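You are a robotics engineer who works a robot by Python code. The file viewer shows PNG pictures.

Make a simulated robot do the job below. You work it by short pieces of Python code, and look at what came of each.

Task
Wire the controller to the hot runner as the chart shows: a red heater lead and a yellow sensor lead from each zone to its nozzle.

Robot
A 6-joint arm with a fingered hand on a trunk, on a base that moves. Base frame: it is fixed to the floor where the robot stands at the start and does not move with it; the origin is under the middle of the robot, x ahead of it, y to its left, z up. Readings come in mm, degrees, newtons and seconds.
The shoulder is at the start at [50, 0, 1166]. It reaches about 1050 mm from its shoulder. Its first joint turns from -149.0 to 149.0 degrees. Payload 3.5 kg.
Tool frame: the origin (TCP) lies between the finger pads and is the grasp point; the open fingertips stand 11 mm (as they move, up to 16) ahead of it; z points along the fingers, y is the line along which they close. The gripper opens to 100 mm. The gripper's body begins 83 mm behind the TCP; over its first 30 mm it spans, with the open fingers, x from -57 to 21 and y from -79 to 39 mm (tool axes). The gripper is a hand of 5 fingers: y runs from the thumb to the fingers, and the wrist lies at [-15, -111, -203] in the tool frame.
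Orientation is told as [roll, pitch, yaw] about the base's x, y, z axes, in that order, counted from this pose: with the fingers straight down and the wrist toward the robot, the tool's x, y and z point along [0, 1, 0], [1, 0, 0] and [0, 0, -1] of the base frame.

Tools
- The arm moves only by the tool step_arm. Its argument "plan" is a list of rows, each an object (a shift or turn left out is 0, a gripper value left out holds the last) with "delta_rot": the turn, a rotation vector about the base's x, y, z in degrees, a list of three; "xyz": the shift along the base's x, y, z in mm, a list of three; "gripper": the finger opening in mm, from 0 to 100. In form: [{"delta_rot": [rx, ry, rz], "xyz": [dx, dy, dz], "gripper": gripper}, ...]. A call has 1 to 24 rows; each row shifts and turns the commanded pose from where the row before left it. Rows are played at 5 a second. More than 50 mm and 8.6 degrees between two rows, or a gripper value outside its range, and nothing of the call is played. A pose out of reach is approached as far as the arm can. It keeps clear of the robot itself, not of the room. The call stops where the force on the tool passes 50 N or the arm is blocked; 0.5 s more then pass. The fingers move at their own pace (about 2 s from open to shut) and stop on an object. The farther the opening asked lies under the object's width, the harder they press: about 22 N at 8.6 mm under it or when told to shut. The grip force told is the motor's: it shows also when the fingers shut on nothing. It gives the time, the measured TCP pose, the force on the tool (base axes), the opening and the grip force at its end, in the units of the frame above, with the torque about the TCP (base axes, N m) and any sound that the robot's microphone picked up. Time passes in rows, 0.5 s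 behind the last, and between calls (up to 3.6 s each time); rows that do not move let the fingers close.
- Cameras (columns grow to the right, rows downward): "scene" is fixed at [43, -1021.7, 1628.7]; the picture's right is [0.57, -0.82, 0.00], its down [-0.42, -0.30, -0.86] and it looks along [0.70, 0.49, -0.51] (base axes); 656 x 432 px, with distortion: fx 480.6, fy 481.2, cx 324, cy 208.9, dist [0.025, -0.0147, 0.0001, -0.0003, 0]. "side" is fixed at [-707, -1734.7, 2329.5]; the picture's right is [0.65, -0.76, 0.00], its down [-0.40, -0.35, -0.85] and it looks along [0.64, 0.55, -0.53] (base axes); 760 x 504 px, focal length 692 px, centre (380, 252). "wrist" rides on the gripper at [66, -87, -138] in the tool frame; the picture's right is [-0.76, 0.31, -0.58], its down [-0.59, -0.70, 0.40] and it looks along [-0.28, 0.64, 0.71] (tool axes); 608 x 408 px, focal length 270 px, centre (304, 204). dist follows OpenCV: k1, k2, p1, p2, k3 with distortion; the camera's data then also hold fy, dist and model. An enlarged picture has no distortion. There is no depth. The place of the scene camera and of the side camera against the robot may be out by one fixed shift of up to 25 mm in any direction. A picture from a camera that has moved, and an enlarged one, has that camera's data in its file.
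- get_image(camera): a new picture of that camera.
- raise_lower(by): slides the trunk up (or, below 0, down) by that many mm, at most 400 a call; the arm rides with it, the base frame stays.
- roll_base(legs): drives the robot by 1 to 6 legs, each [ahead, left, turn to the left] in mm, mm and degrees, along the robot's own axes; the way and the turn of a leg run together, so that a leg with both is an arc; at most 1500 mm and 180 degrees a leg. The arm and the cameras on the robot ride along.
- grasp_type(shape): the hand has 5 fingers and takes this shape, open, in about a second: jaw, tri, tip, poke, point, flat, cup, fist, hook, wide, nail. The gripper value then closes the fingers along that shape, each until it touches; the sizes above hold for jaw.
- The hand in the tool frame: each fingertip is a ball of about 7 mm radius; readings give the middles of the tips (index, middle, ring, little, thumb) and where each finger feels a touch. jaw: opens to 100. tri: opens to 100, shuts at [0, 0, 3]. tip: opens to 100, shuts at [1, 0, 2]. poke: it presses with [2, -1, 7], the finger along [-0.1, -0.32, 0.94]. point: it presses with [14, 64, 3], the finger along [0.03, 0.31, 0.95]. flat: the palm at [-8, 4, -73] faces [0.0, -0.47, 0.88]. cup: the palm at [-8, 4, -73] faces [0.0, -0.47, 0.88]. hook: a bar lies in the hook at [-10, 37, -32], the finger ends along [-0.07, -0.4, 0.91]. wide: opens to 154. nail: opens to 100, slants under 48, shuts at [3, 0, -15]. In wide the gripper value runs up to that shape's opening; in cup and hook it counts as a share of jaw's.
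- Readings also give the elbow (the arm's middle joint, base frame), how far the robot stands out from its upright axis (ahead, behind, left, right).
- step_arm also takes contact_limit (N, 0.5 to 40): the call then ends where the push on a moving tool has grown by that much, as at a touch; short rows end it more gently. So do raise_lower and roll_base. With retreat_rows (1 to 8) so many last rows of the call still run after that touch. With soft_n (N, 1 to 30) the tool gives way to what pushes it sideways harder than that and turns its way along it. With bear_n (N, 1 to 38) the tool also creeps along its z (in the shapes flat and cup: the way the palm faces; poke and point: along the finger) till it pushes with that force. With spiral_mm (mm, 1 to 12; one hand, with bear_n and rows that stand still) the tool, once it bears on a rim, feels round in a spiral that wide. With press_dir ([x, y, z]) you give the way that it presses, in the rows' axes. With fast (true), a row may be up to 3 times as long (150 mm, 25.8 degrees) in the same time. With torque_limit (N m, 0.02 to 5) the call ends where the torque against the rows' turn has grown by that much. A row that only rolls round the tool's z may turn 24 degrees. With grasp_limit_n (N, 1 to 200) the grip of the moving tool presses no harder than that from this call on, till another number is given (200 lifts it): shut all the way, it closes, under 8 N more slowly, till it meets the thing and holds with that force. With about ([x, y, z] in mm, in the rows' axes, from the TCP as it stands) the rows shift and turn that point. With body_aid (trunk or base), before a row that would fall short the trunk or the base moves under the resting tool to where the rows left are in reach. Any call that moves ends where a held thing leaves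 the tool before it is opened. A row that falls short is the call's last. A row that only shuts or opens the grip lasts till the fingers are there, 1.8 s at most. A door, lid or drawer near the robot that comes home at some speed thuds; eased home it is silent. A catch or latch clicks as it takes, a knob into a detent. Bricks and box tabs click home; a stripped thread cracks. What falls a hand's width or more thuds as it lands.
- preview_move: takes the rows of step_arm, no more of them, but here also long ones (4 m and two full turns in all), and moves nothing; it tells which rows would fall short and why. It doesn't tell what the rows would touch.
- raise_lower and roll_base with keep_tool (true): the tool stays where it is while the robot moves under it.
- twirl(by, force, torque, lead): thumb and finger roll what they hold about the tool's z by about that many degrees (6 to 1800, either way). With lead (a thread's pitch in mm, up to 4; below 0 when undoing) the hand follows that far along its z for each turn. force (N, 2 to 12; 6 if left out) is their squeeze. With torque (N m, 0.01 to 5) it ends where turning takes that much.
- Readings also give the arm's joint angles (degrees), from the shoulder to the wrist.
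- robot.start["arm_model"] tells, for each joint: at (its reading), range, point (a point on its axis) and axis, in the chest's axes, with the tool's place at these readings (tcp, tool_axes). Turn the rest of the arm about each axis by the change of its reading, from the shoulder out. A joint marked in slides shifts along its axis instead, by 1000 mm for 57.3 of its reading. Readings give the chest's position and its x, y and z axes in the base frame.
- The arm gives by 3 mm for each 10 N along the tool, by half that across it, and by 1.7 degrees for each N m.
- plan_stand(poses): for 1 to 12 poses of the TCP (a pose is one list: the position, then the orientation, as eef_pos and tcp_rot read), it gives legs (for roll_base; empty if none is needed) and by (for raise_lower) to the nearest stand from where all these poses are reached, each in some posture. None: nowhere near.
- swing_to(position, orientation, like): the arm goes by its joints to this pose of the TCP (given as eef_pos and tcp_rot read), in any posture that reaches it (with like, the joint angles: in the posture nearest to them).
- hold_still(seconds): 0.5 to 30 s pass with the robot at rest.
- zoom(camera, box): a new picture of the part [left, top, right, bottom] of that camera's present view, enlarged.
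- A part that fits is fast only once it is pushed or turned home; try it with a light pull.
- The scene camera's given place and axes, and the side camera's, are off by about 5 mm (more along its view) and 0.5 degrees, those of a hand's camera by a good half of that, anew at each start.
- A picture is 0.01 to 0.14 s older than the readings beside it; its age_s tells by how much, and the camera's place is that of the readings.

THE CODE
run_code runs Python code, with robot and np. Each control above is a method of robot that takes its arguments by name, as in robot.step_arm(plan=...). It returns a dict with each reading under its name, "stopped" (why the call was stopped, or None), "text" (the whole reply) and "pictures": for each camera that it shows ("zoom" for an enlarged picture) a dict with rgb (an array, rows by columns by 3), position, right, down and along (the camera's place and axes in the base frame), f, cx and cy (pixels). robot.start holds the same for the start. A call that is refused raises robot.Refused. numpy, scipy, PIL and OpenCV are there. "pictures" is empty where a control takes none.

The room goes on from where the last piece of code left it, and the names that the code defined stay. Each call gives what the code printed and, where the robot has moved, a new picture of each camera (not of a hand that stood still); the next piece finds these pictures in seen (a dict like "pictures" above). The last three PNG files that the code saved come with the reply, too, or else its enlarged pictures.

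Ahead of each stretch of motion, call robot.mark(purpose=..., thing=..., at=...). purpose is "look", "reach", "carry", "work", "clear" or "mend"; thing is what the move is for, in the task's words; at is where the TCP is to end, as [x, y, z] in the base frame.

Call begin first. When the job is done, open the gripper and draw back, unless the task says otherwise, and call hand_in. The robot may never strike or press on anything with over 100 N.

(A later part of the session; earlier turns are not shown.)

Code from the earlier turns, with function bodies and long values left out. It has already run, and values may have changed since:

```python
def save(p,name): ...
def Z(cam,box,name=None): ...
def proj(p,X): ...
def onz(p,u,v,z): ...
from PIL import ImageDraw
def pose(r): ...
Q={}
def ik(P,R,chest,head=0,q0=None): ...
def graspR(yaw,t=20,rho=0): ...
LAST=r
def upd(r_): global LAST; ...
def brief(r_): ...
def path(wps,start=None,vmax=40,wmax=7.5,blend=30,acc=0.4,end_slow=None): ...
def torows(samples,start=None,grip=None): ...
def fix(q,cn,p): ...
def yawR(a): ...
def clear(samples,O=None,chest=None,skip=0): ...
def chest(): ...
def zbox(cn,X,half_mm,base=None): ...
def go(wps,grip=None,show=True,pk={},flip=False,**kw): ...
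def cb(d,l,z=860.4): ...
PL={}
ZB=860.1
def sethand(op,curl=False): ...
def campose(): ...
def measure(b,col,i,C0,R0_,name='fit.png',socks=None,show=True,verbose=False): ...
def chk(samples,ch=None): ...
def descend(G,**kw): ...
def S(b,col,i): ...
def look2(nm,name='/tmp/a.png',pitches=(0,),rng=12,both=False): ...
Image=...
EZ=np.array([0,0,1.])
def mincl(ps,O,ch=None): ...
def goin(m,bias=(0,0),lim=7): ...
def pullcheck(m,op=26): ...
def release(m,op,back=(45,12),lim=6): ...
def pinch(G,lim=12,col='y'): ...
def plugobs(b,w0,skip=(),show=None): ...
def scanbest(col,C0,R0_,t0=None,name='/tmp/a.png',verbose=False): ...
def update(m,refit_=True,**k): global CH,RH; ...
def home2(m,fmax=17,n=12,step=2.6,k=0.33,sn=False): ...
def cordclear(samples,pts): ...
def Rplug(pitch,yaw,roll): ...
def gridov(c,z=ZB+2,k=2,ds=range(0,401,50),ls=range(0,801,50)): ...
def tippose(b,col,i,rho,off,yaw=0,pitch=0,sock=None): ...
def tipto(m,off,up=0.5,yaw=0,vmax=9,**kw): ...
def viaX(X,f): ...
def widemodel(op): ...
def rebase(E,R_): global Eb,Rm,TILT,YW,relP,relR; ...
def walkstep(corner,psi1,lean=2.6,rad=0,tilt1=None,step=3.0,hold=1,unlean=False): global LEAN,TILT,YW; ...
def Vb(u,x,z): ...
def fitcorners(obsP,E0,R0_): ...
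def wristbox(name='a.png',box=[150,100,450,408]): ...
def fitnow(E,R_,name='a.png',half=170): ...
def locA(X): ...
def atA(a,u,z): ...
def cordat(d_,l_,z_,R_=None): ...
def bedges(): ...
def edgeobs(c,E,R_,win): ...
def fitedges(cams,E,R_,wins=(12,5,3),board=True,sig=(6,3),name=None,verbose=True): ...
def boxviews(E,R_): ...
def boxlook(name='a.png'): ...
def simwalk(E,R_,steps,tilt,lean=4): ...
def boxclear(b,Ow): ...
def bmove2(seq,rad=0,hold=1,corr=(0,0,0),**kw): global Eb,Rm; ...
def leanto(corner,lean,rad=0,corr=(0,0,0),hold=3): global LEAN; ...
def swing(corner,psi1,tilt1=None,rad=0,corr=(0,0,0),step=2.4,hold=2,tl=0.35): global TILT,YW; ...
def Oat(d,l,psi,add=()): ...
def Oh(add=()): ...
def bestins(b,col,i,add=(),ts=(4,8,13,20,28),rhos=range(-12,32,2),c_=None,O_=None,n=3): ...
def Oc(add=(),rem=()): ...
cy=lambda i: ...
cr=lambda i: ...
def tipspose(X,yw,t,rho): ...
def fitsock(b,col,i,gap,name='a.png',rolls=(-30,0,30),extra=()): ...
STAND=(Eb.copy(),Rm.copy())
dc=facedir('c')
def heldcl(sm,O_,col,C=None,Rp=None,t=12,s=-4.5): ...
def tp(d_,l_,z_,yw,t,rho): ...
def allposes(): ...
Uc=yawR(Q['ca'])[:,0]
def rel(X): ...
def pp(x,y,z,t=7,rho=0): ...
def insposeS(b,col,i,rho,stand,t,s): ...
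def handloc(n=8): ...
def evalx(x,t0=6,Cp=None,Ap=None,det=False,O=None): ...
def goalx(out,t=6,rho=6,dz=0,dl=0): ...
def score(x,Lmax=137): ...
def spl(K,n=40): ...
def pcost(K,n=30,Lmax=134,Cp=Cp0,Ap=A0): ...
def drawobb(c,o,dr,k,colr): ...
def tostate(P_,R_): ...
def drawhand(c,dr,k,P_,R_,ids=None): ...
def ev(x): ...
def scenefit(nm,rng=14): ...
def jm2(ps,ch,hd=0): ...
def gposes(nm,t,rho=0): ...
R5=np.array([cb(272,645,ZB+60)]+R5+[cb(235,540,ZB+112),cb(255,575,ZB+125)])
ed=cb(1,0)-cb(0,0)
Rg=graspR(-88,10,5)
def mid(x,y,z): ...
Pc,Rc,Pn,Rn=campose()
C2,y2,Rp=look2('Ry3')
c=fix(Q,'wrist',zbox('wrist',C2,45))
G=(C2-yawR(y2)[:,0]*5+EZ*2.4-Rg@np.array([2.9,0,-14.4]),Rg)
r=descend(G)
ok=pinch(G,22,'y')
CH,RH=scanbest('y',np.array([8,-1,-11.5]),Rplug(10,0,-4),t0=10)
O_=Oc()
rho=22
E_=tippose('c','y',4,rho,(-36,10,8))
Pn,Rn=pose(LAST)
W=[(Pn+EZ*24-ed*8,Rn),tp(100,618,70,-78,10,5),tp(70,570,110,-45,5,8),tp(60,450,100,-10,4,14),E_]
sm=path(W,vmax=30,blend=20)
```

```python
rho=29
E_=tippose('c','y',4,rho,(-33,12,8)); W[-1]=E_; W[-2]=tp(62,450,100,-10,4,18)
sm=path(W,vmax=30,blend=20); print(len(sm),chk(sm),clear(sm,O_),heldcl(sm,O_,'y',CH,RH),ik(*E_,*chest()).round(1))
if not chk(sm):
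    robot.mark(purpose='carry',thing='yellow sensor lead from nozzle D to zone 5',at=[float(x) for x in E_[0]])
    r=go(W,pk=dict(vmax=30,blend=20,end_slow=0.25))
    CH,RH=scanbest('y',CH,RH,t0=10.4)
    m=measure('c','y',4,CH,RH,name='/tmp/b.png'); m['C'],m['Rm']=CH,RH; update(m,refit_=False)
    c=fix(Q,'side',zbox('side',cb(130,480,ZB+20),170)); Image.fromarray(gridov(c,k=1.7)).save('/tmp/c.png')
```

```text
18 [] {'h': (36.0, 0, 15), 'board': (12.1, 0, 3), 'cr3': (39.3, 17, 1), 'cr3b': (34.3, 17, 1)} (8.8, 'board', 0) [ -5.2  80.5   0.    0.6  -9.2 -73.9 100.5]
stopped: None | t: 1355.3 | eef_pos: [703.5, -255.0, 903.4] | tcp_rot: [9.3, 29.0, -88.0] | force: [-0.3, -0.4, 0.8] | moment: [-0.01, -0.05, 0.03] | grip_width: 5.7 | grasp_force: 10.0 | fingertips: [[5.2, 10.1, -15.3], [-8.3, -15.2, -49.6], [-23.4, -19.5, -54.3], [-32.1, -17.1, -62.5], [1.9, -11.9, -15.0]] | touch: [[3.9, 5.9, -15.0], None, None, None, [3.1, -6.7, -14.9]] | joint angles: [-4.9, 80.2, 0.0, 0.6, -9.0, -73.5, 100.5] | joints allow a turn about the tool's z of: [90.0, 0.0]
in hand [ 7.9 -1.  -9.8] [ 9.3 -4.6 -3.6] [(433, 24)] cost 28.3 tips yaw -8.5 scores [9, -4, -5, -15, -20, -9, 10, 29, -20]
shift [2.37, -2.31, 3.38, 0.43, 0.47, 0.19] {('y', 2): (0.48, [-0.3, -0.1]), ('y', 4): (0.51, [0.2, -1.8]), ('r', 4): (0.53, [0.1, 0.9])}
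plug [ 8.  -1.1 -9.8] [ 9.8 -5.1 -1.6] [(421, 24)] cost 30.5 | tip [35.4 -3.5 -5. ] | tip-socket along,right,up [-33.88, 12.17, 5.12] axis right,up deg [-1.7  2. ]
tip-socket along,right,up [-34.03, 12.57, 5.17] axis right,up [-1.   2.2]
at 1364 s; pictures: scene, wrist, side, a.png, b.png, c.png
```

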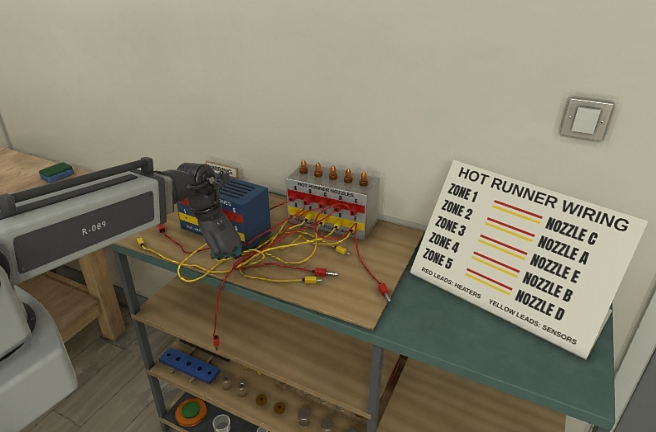

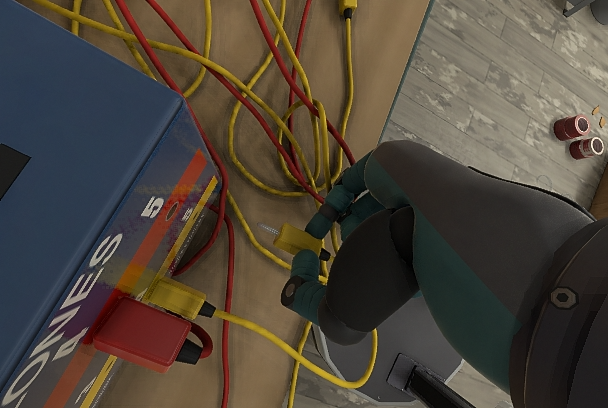

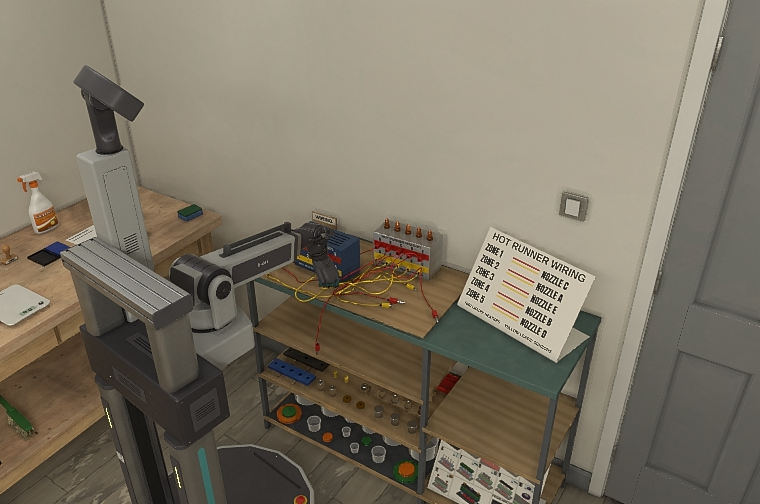

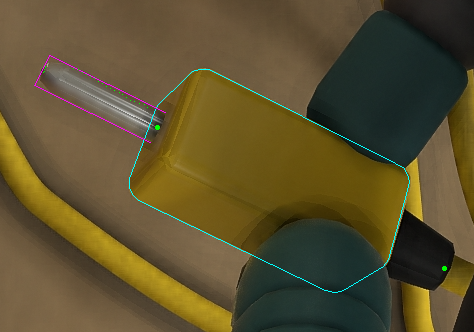

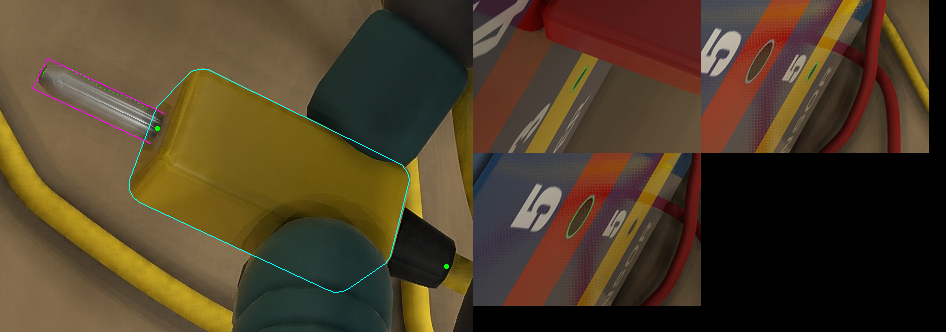

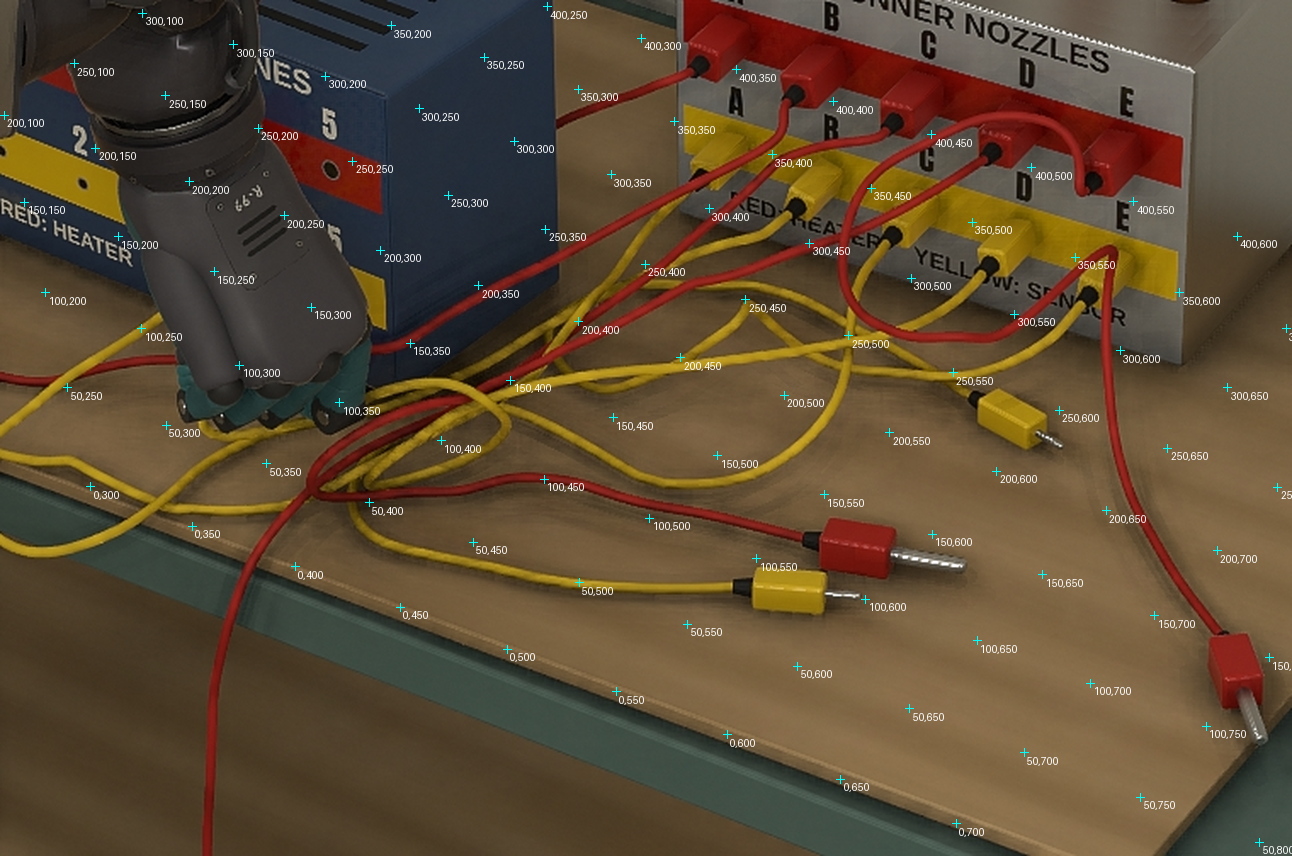

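```python
r=upd(robot.step_arm(plan=[{'gripper':0}],grasp_limit_n=22)); brief(r)
CH,RH=scanbest('y',CH,RH,t0=10)
w0=robot.get_image(camera='wrist')['pictures']['wrist']; ob=plugobs('c',w0,show='/tmp/b.png')
c=fix(Q,'wrist',zbox('wrist',S('c','y',4)+EZ*20,22)); Image.fromarray(np.asarray(c['rgb'])).resize((1216,816),Image.LANCZOS).save('/tmp/c.png'); print(proj(c,S('c','y',4))*2,proj(c,S('c','r',4))*2)
```

```text
stopped: None | t: 1368.7 | eef_pos: [703.5, -255.2, 903.6] | tcp_rot: [9.2, 29.2, -88.0] | force: [0.4, 0.5, 0.2] | mean force: [0.13, -0.11, 0.0] | moment: [0.01, -0.01, -0.01] | grip_width: 5.7 | grasp_force: 10.7 | fingertips: [[5.2, 10.1, -15.3], [-8.3, -15.2, -49.6], [-23.4, -19.5, -54.3], [-32.1, -17.1, -62.5], [1.9, -11.9, -15.0]] | touch: [[3.1, 6.2, -14.8], None, None, None, [2.7, -6.7, -15.0]] | joint angles: [-4.8, 80.2, 0.0, 0.6, -9.0, -73.5, 100.5] | joints allow a turn about the tool's z of: [90.0, 0.0]
in hand [ 8.  -1.1 -9.7] [10.3 -5.2 -1.4] [(429, 22)] cost 25.6 tips yaw -8.5 scores [7, -4, -8, -20, -23, -11, 7, 30, -23]
('r', 3) off along,right,up [1.44, 0.36, 0.2] roll -44 [(567, 0)] 18.8
('y', 3) off along,right,up [0.72, 0.08, 0.54] roll -6 [(596, 0)] 15.8
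[662.2 420. ] [451.5 404. ]
at 1377 s; pictures: scene, wrist, side, a.png, b.png, c.png
```

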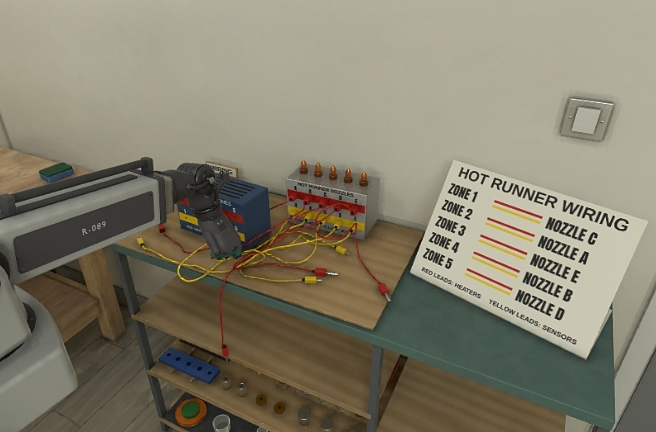

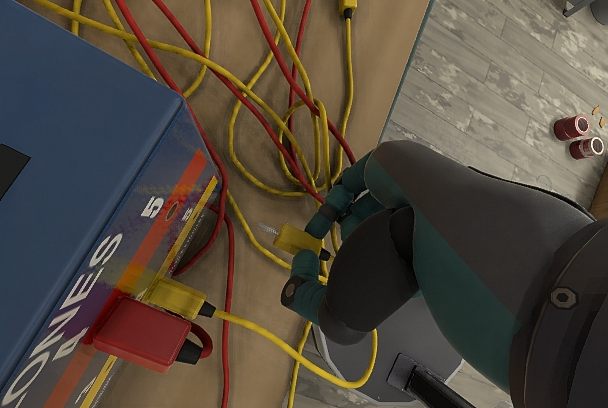

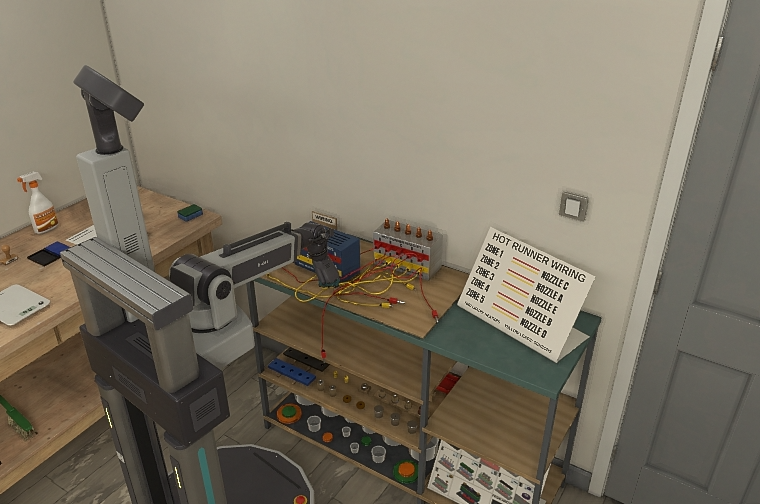

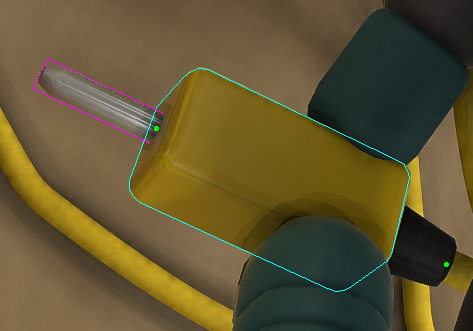

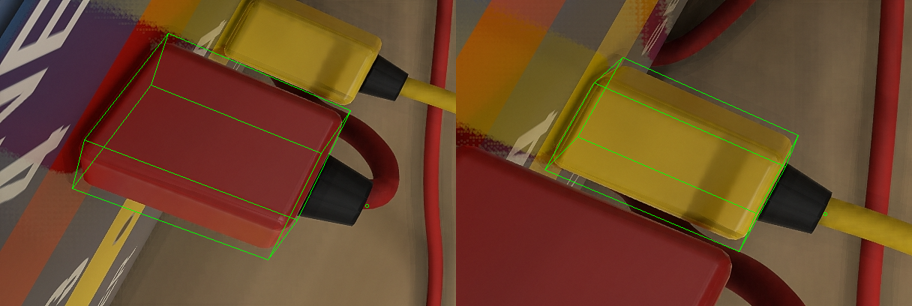

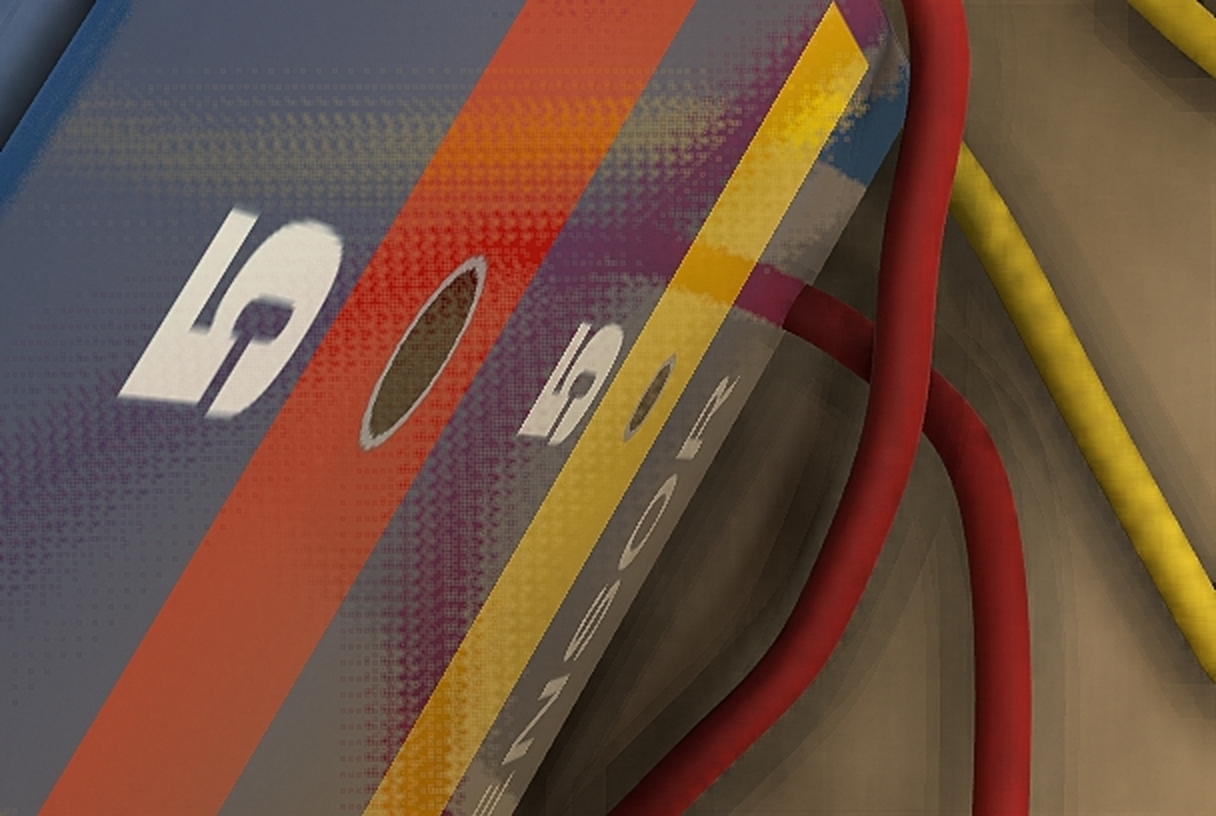

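```python
for dz in (0,1.5,3):
    Xy=onz(c,651/2,398.5/2,S('c','y',4)[2]+dz); Xr=onz(c,423/2,353/2,S('c','r',4)[2]+dz)
    print(dz,[np.round([(X_-S('c',cc,4))@dc,(X_-S('c',cc,4))@Uc],2) for X_,cc in ((Xy,'y'),(Xr,'r'))])
print(S('c','y',4)-S('c','y',3),S('c','r',4)-S('c','y',4), m['sock']-S('c','y',4))
print(STAND.keys() if isinstance(STAND,dict) else STAND)
# fixed-camera look at the free sockets
cs=fix(Q,'side',zbox('side',S('c','r',2),60))
im=Image.fromarray(np.asarray(cs['rgb'])); dr=ImageDraw.Draw(im)
for cc in 'ry':
    for j in range(5): u,v=proj(cs,S('c',cc,j)); dr.ellipse([u-2,v-2,u+2,v+2],outline=(0,255,0))
im.resize((1520,1008),Image.LANCZOS).save('/tmp/a.png')
```

```text
0 [array([1.2, 0.9]), array([2. , 1.3])]
1.5 [array([1. , 0.9]), array([1.7, 1.4])]
3 [array([0.8, 0.9]), array([1.3, 1.5])]
[  3.9 -44.8   1.1] [ 0.   1.4 54.9] [ 1.  -1.   3.2]
(array([ 828. , -266.9,  863.9]), array([[ 0.1,  1. ,  0. ],
       [-1. ,  0.1,  0. ],
       [ 0. , -0. ,  1. ]]))
at 1381 s; pictures: a.png
```

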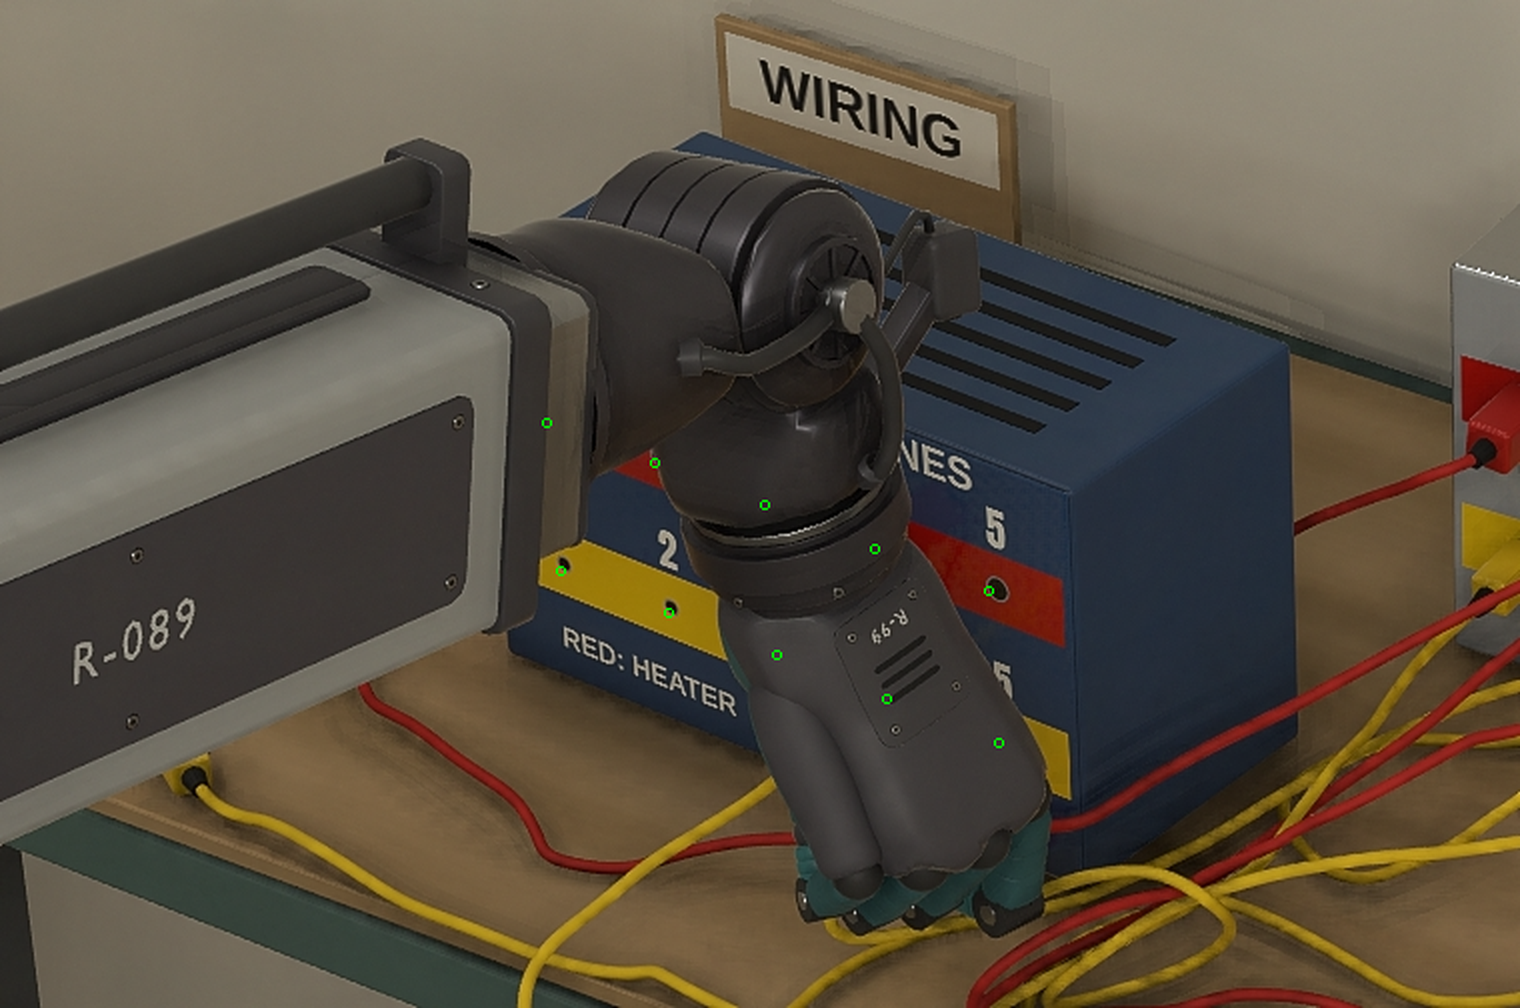

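```python
m['sock']=S('c','y',4)+dc*1.0+Uc*0.9+EZ*1.6; m['C'],m['Rm']=CH,RH; update(m,refit_=False)
robot.mark(purpose='work',thing='yellow sensor plug into zone 5',at=[float(x) for x in tippose('c','y',4,rho,(14,0,0))[0]])
tipto(m,(-6,0,0),vmax=9); update(m,t0=10)
r,dp=goin(m,lim=5); brief(LAST)
```

```text
tip-socket along,right,up [-34.04, 12.13, 6.5] axis right,up [-2.   1.6]
[-1.0, -0.3, -0.3] None
in hand [  8.4  -1.4 -10. ] [ 9.9 -5.3 -2.4] [(419, 15)] cost 25.2 tips yaw -8.5 scores [-22, -18, -5, 17, 32, 68, 69, 83, -23]
tip-socket along,right,up [-6.99, -0.09, -0.52] axis right,up [-0.4  1.2]
depth 7.4 [-2.3, -0.1, 0.3] None None
stopped: None | t: 1393.1 | eef_pos: [745.2, -237.7, 898.1] | tcp_rot: [7.9, 29.0, -90.4] | force: [-2.3, -0.1, 0.3] | moment: [0.02, -0.02, -0.04] | grip_width: 5.7 | grasp_force: 22.4 | fingertips: [[5.2, 10.1, -15.3], [-8.3, -15.2, -49.6], [-23.4, -19.5, -54.3], [-32.1, -17.1, -62.5], [1.9, -11.9, -15.0]] | touch: [[2.8, 5.9, -15.5], None, None, None, [2.4, -7.2, -14.4]] | joint angles: [-6.3, 80.6, 0.0, 3.3, -9.1, -75.5, 103.3] | joints allow a turn about the tool's z of: [90.0, -30.0]
at 1393 s; pictures: scene, wrist, side, a.png
```

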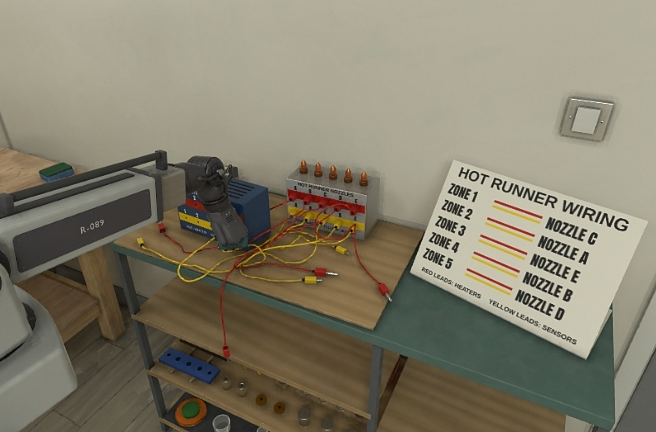

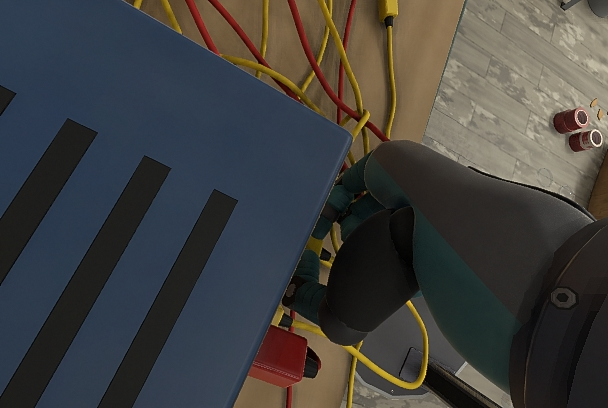

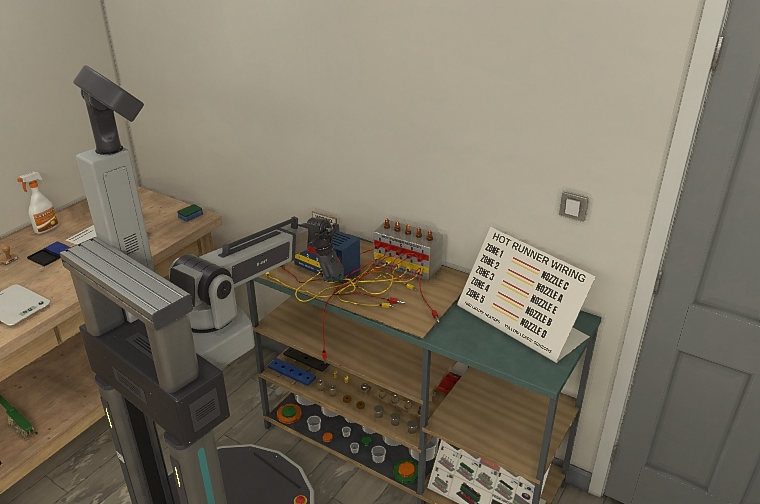

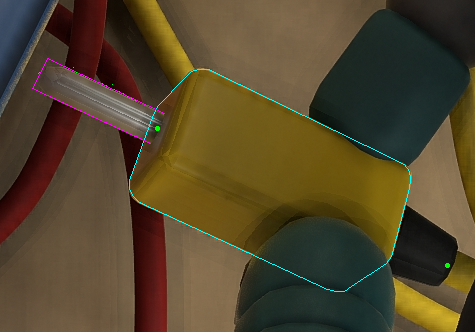

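```python
sn=home2(m,n=8); print(sn); brief(LAST)
```

```text
depth 10.0 F along,right,up [-8.2, 0.8, 0.7] [-0.02, -0.14, -0.05] None
depth 12.0 F along,right,up [-12.8, 0.7, 0.6] [0.02, -0.16, -0.09] None
depth 15.9 F along,right,up [-9.3, 0.1, 0.9] [0.01, -0.11, -0.12] snap
depth 15.8 F along,right,up [-13.9, 1.1, 1.0] [0.0, -0.18, -0.15] None
depth 17.3 F along,right,up [-16.7, 0.9, 1.1] [0.02, -0.17, -0.2] None
True
stopped: None | t: 1395.6 | eef_pos: [755.0, -236.6, 898.0] | tcp_rot: [7.8, 29.2, -90.6] | force: [-16.6, -2.4, 1.1] | moment: [0.02, -0.17, -0.2] | grip_width: 5.8 | grasp_force: 22.0 | fingertips: [[5.2, 10.1, -15.3], [-8.3, -15.2, -49.6], [-23.4, -19.5, -54.3], [-32.1, -17.1, -62.5], [-0.4, -12.2, -14.5]] | touch: [[2.6, 5.7, -14.2], None, None, None, [0.0, -7.7, -14.2]] | joint angles: [-6.2, 80.8, 0.0, 4.0, -9.1, -75.8, 103.5] | joints allow a turn about the tool's z of: [90.0, -40.0]
at 1396 s; pictures: scene, wrist, side
```

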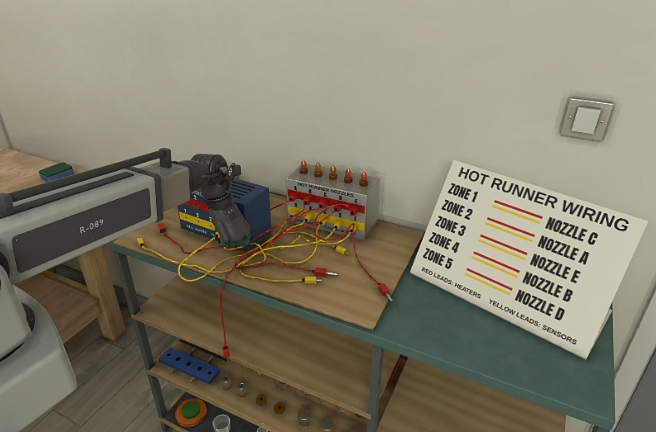

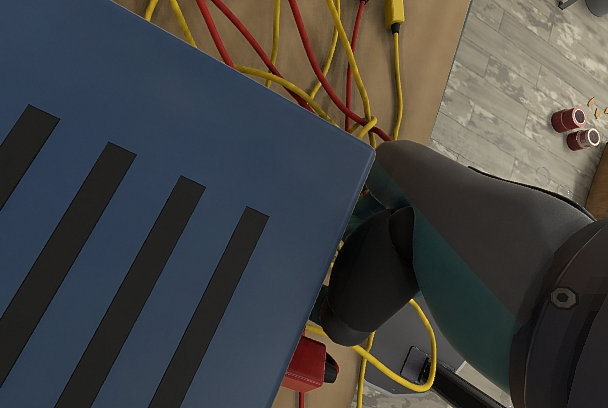

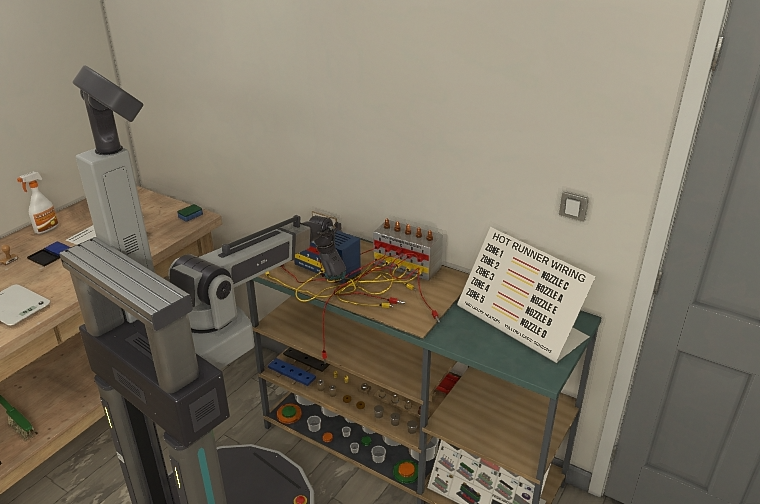

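```python
f2=pullcheck(m)
if f2>2.0:
    release(m,20,back=(38,14))
w0=robot.get_image(camera='wrist')['pictures']['wrist']; ob=plugobs('c',w0,show='/tmp/a.png')
p=Z('wrist',[130,0,470,228]); Image.fromarray(np.asarray(p['rgb'])).resize((1216,816),Image.LANCZOS).save('/tmp/b.png')
c=fix(Q,'scene',zbox('scene',cb(110,450,ZB+20),120)); Image.fromarray(gridov(c,k=2)).save('/tmp/c.png')
```

```text
pull 2.8 depth 17.3 -> 13.2 [2.9, -1.5, 1.8] None
back [712.4, -240.3, 912.1] [-0.5, 0.0, -0.2] None
('r', 3) off along,right,up [1.1, 1.74, 1.88] roll 42 [(664, 0)] 17.6
('y', 3) off along,right,up [0.59, 1.09, 0.63] roll -2 [(328, 0)] 5.2
('y', 4) off along,right,up [1.39, 1.5, 1.14] roll 24 [(549, 0)] 15.9
at 1400 s; pictures: scene, wrist, side, a.png, b.png, c.png
```

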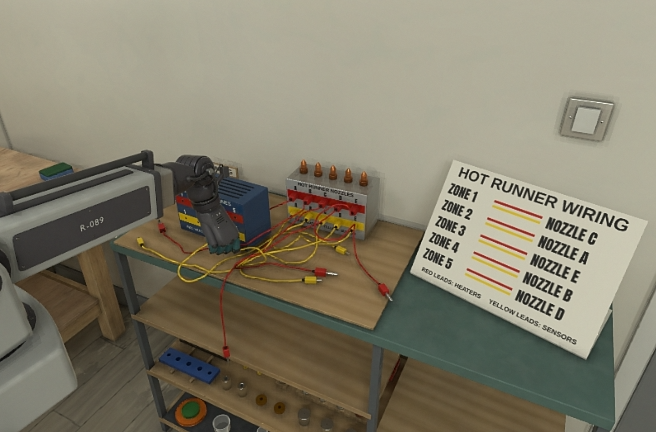

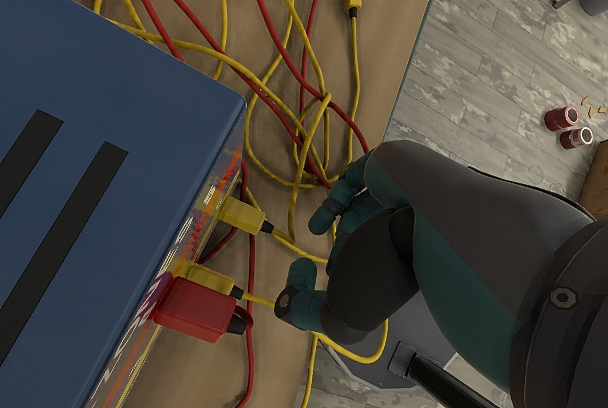

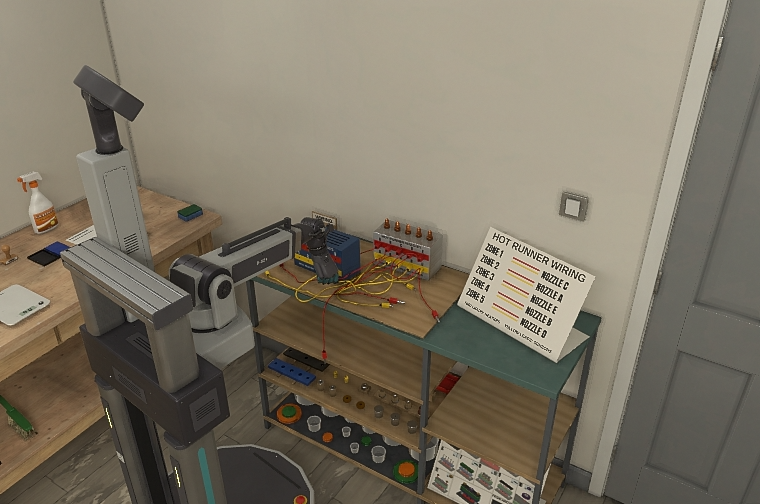

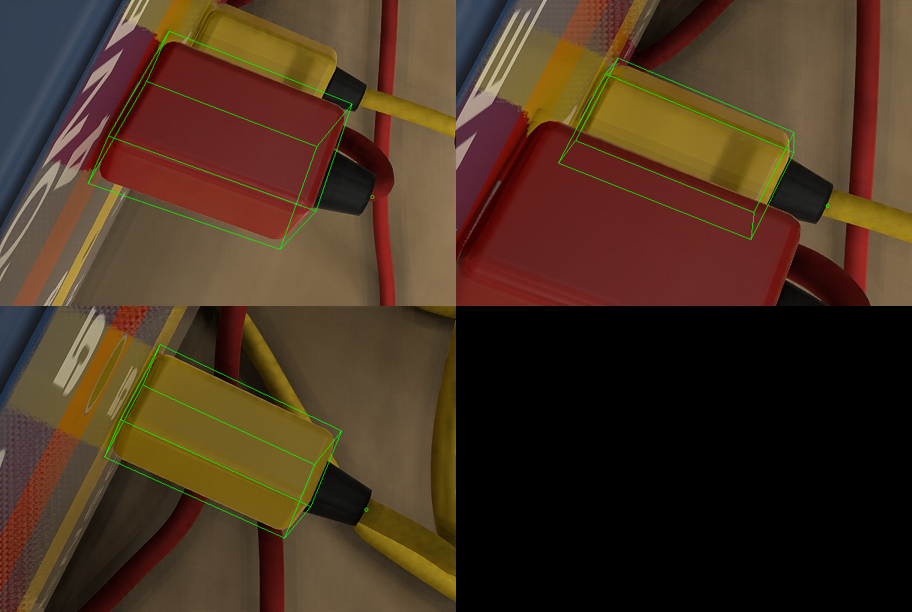

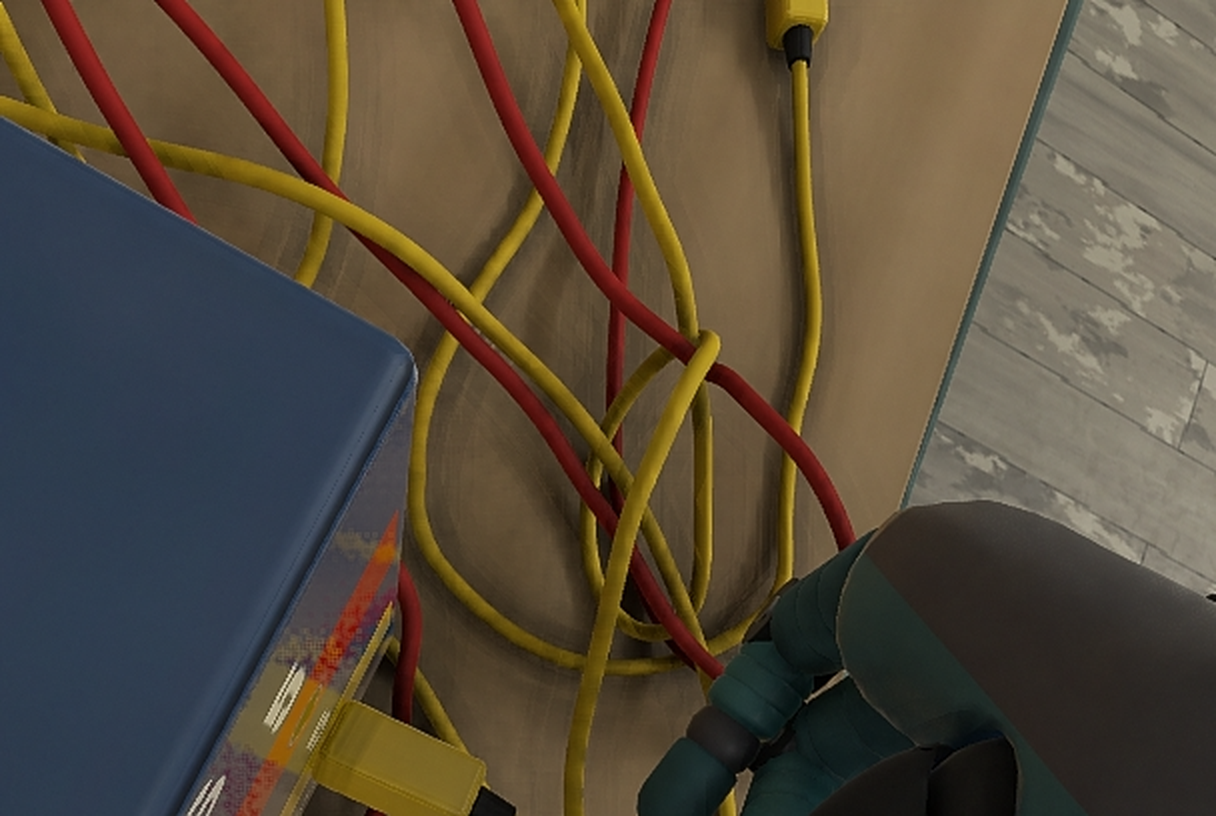

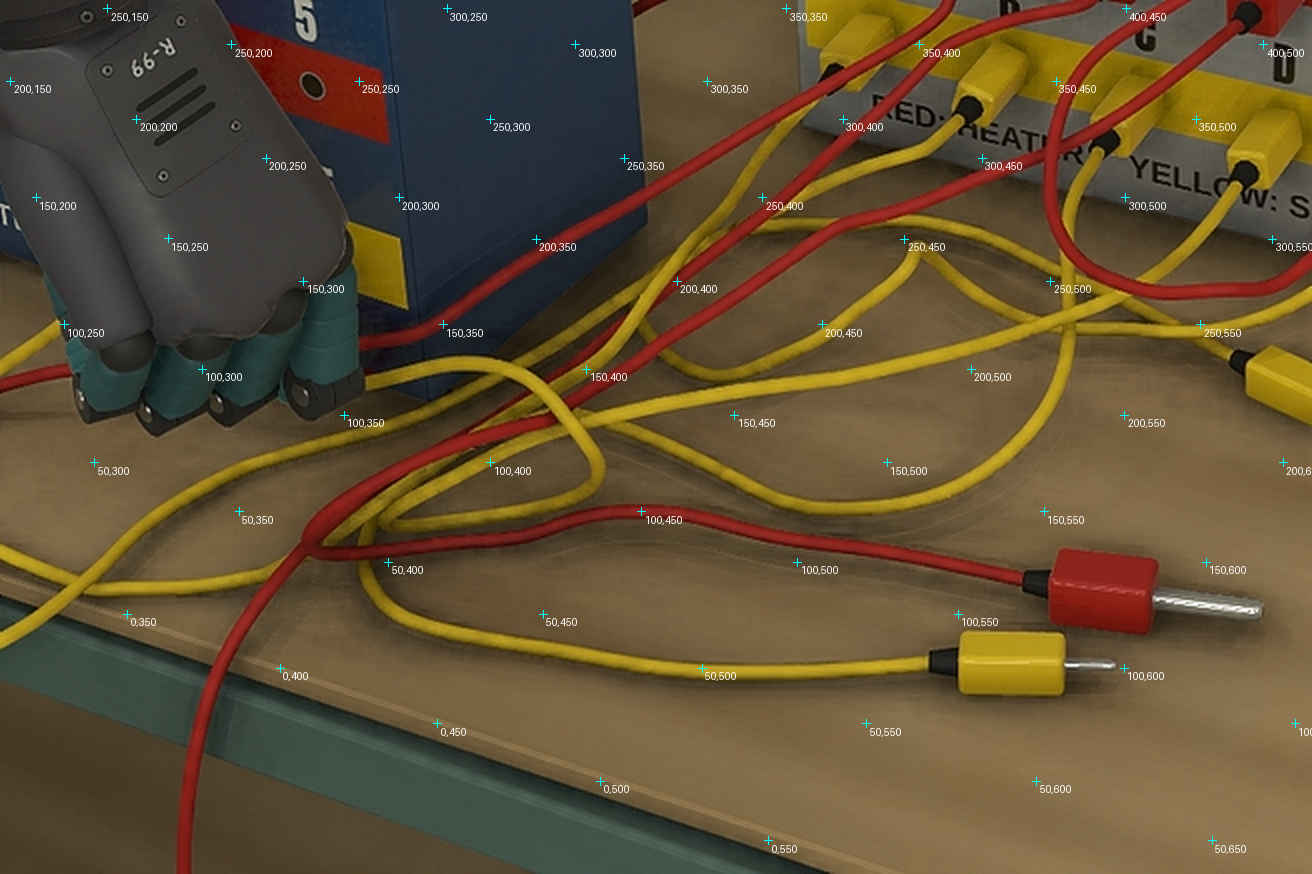

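```python
for nm in ('Ry5','Ry2','Rr2','Rr5'):
    C2,y2,im=scenefit(nm); PL[nm]=(C2,y2)
PL.pop('Rr1',None)
sethand(22); O_=Oc(); O3={k:v for k,v in O_.items() if k!='board'}
CHX,HD=chest()
C,yw=PL['Ry5']
print('in place',[(t,rho,mincl([tipspose(C-yawR(yw)[:,0]*5+EZ*2,yw+8,t,rho)],O3,[195,-300,1214])) for t in (0,10) for rho in (0,8,14)])
for d_ in (210,195,180,165):
    print(d_,[(yw_,mincl([tp(d_,595,9,yw_,10,3)],O3,CHX)[0],jm2([tp(d_,595,9,yw_,10,3)],CHX,HD)) for yw_ in (-90,-75,-60,-45,-30,-15)])
cs=fix(Q,'scene',zbox('scene',cb(225,590,ZB+50),70)); Image.fromarray(gridov(cs,k=2,ds=range(150,301,25),ls=range(500,701,25))).save('/tmp/a.png')
```

```text
Ry5 [229. 590.] -94 -> [228.9 590.1] -94.3 [(151, 22)]
Ry2 [ 84. 575.] -57 -> [ 83.4 575.1] -56.5 [(207, 24)]
Rr2 [117. 588.] -81 -> [119.7 583.9] -66.3 [(200, 37)]
Rr5 [129. 746.] -130 -> [128.5 747.3] -123.5 [(176, 13)]
in place [(0, 0, (-52.0, 'nozzles', 15)), (0, 8, (-23.5, 'nozzles', 15)), (0, 14, (-3.5, 'h', 14)), (10, 0, (-58.0, 'nozzles', 15)), (10, 8, (-31.0, 'nozzles', 15)), (10, 14, (-9.6, 'h', 14))]
210 [(-90, -31.6, -13), (-75, -20.4, -7), (-60, -3.5, 0), (-45, -3.5, 7), (-30, -3.1, 15), (-15, 3.7, 23)]
195 [(-90, -16.7, -8), (-75, -5.5, -3), (-60, 1.5, 3), (-45, 1.4, 11), (-30, 6.1, 19), (-15, 16.7, 27)]
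180 [(-90, -1.7, -4), (-75, 2.6, 0), (-60, 11.6, 7), (-45, 13.6, 15), (-30, 19.3, 23), (-15, 30.9, 31)]
165 [(-90, 4.1, 0), (-75, 9.9, 4), (-60, 21.6, 11), (-45, 27.4, 19), (-30, 33.5, 27), (-15, 40, 35)]
at 1400 s; pictures: a.png
```

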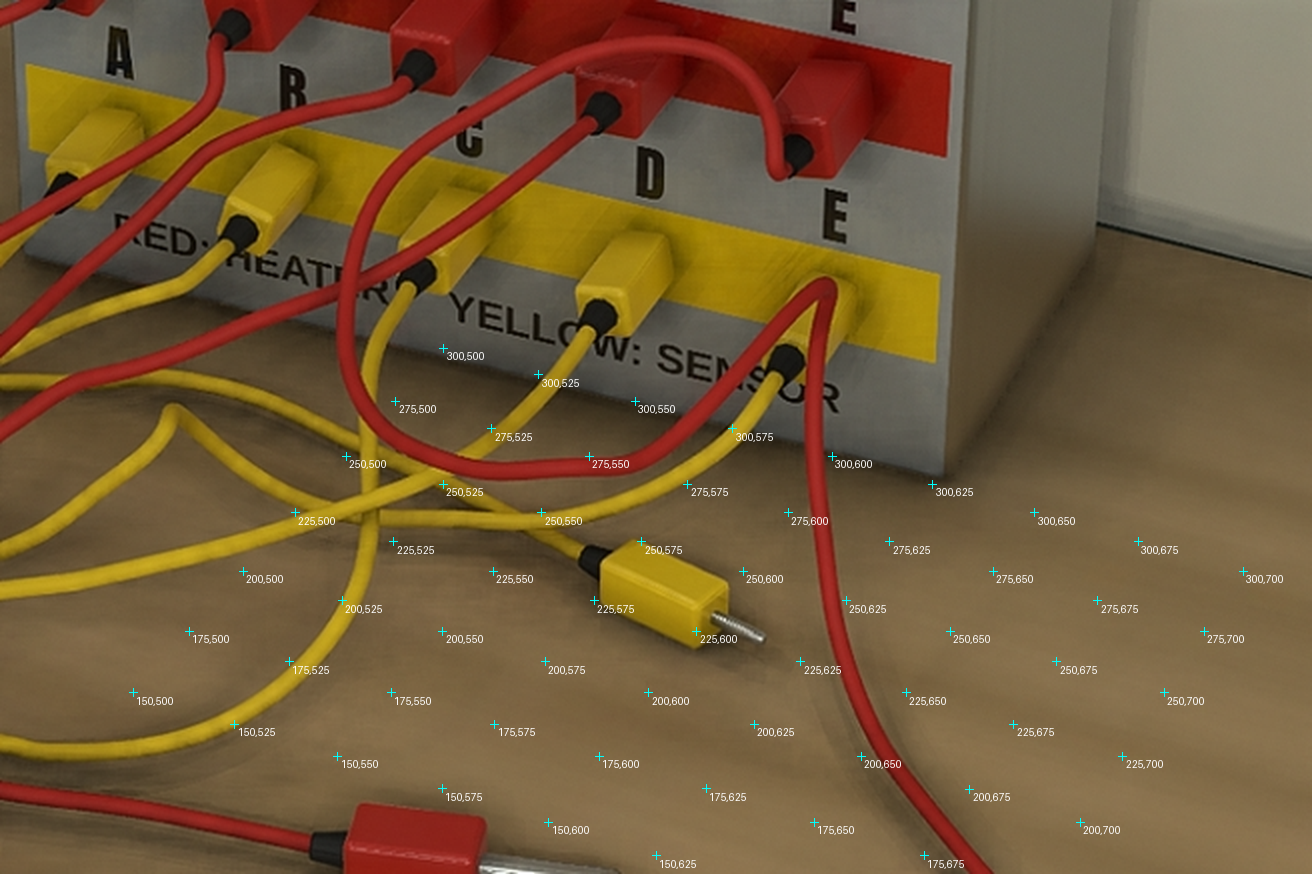

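```python
sethand(42)
W=[tp(55,365,110,8,4,20),tp(85,480,120,45,-2,6),tp(130,578,60,84,-8,-2),tp(160,582,32,86,-8,-2)]
sm=path(W,vmax=38,blend=25); print(len(sm),chk(sm),clear(sm,O_))
G=tp(216,583,9,85.7,-8,-2); print(clear([G,tp(216,583,24,85.7,-8,-2)],O3),jm2([G,tp(85,665,9,118,-5,0),tp(60,700,25,100,-5,0)],CHX,HD))
assert not chk(sm)
robot.mark(purpose='reach',thing='yellow sensor lead from nozzle E',at=[float(x) for x in G[0]])
r=go(W,grip=42,pk=dict(vmax=38,blend=25,end_slow=0.25))
c=fix(Q,'scene',zbox('scene',cb(200,590,ZB+50),80)); Image.fromarray(gridov(c,k=2,ds=[],ls=[])).save('/tmp/a.png')
```

```text
16 [] {'board': (24.7, 15, 0), 'cr3': (22.9, 0, 1), 'cr3b': (14.5, 0, 1), 'cy4': (33.8, 0, 3), 'cy4b': (29.6, 0, 3)}
{'h': (26.2, 1, 4), 'hr3': (21.5, 1, 11), 'hr3b': (14.6, 1, 11), 'hy3': (18.7, 0, 4), 'hy3b': (17.0, 0, 4), 'hr4': (21.2, 1, 4), 'hr4b': (16.4, 1, 6), 'hy4': (0.6, 0, 4), 'hy4b': (-1.8, 0, 4)} 29
stopped: None | t: 1403.8 | eef_pos: [856.1, -479.5, 879.0] | tcp_rot: [-7.9, -1.8, -4.1] | force: [-0.4, -0.4, 0.8] | moment: [0.02, 0.03, 0.03] | grip_width: 41.9 | grasp_force: 0.1 | fingertips: [[2.4, 27.8, -14.0], [-9.2, -11.9, -32.2], [-23.7, -17.1, -41.0], [-33.0, -15.6, -48.8], [0.8, -27.9, -13.8]] | joint angles: [16.1, 76.9, 0.0, 6.9, 1.4, -37.5, -14.7] | joints allow a turn about the tool's z of: [170.0, -160.0]
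at 1404 s; pictures: scene, wrist, side, a.png
```

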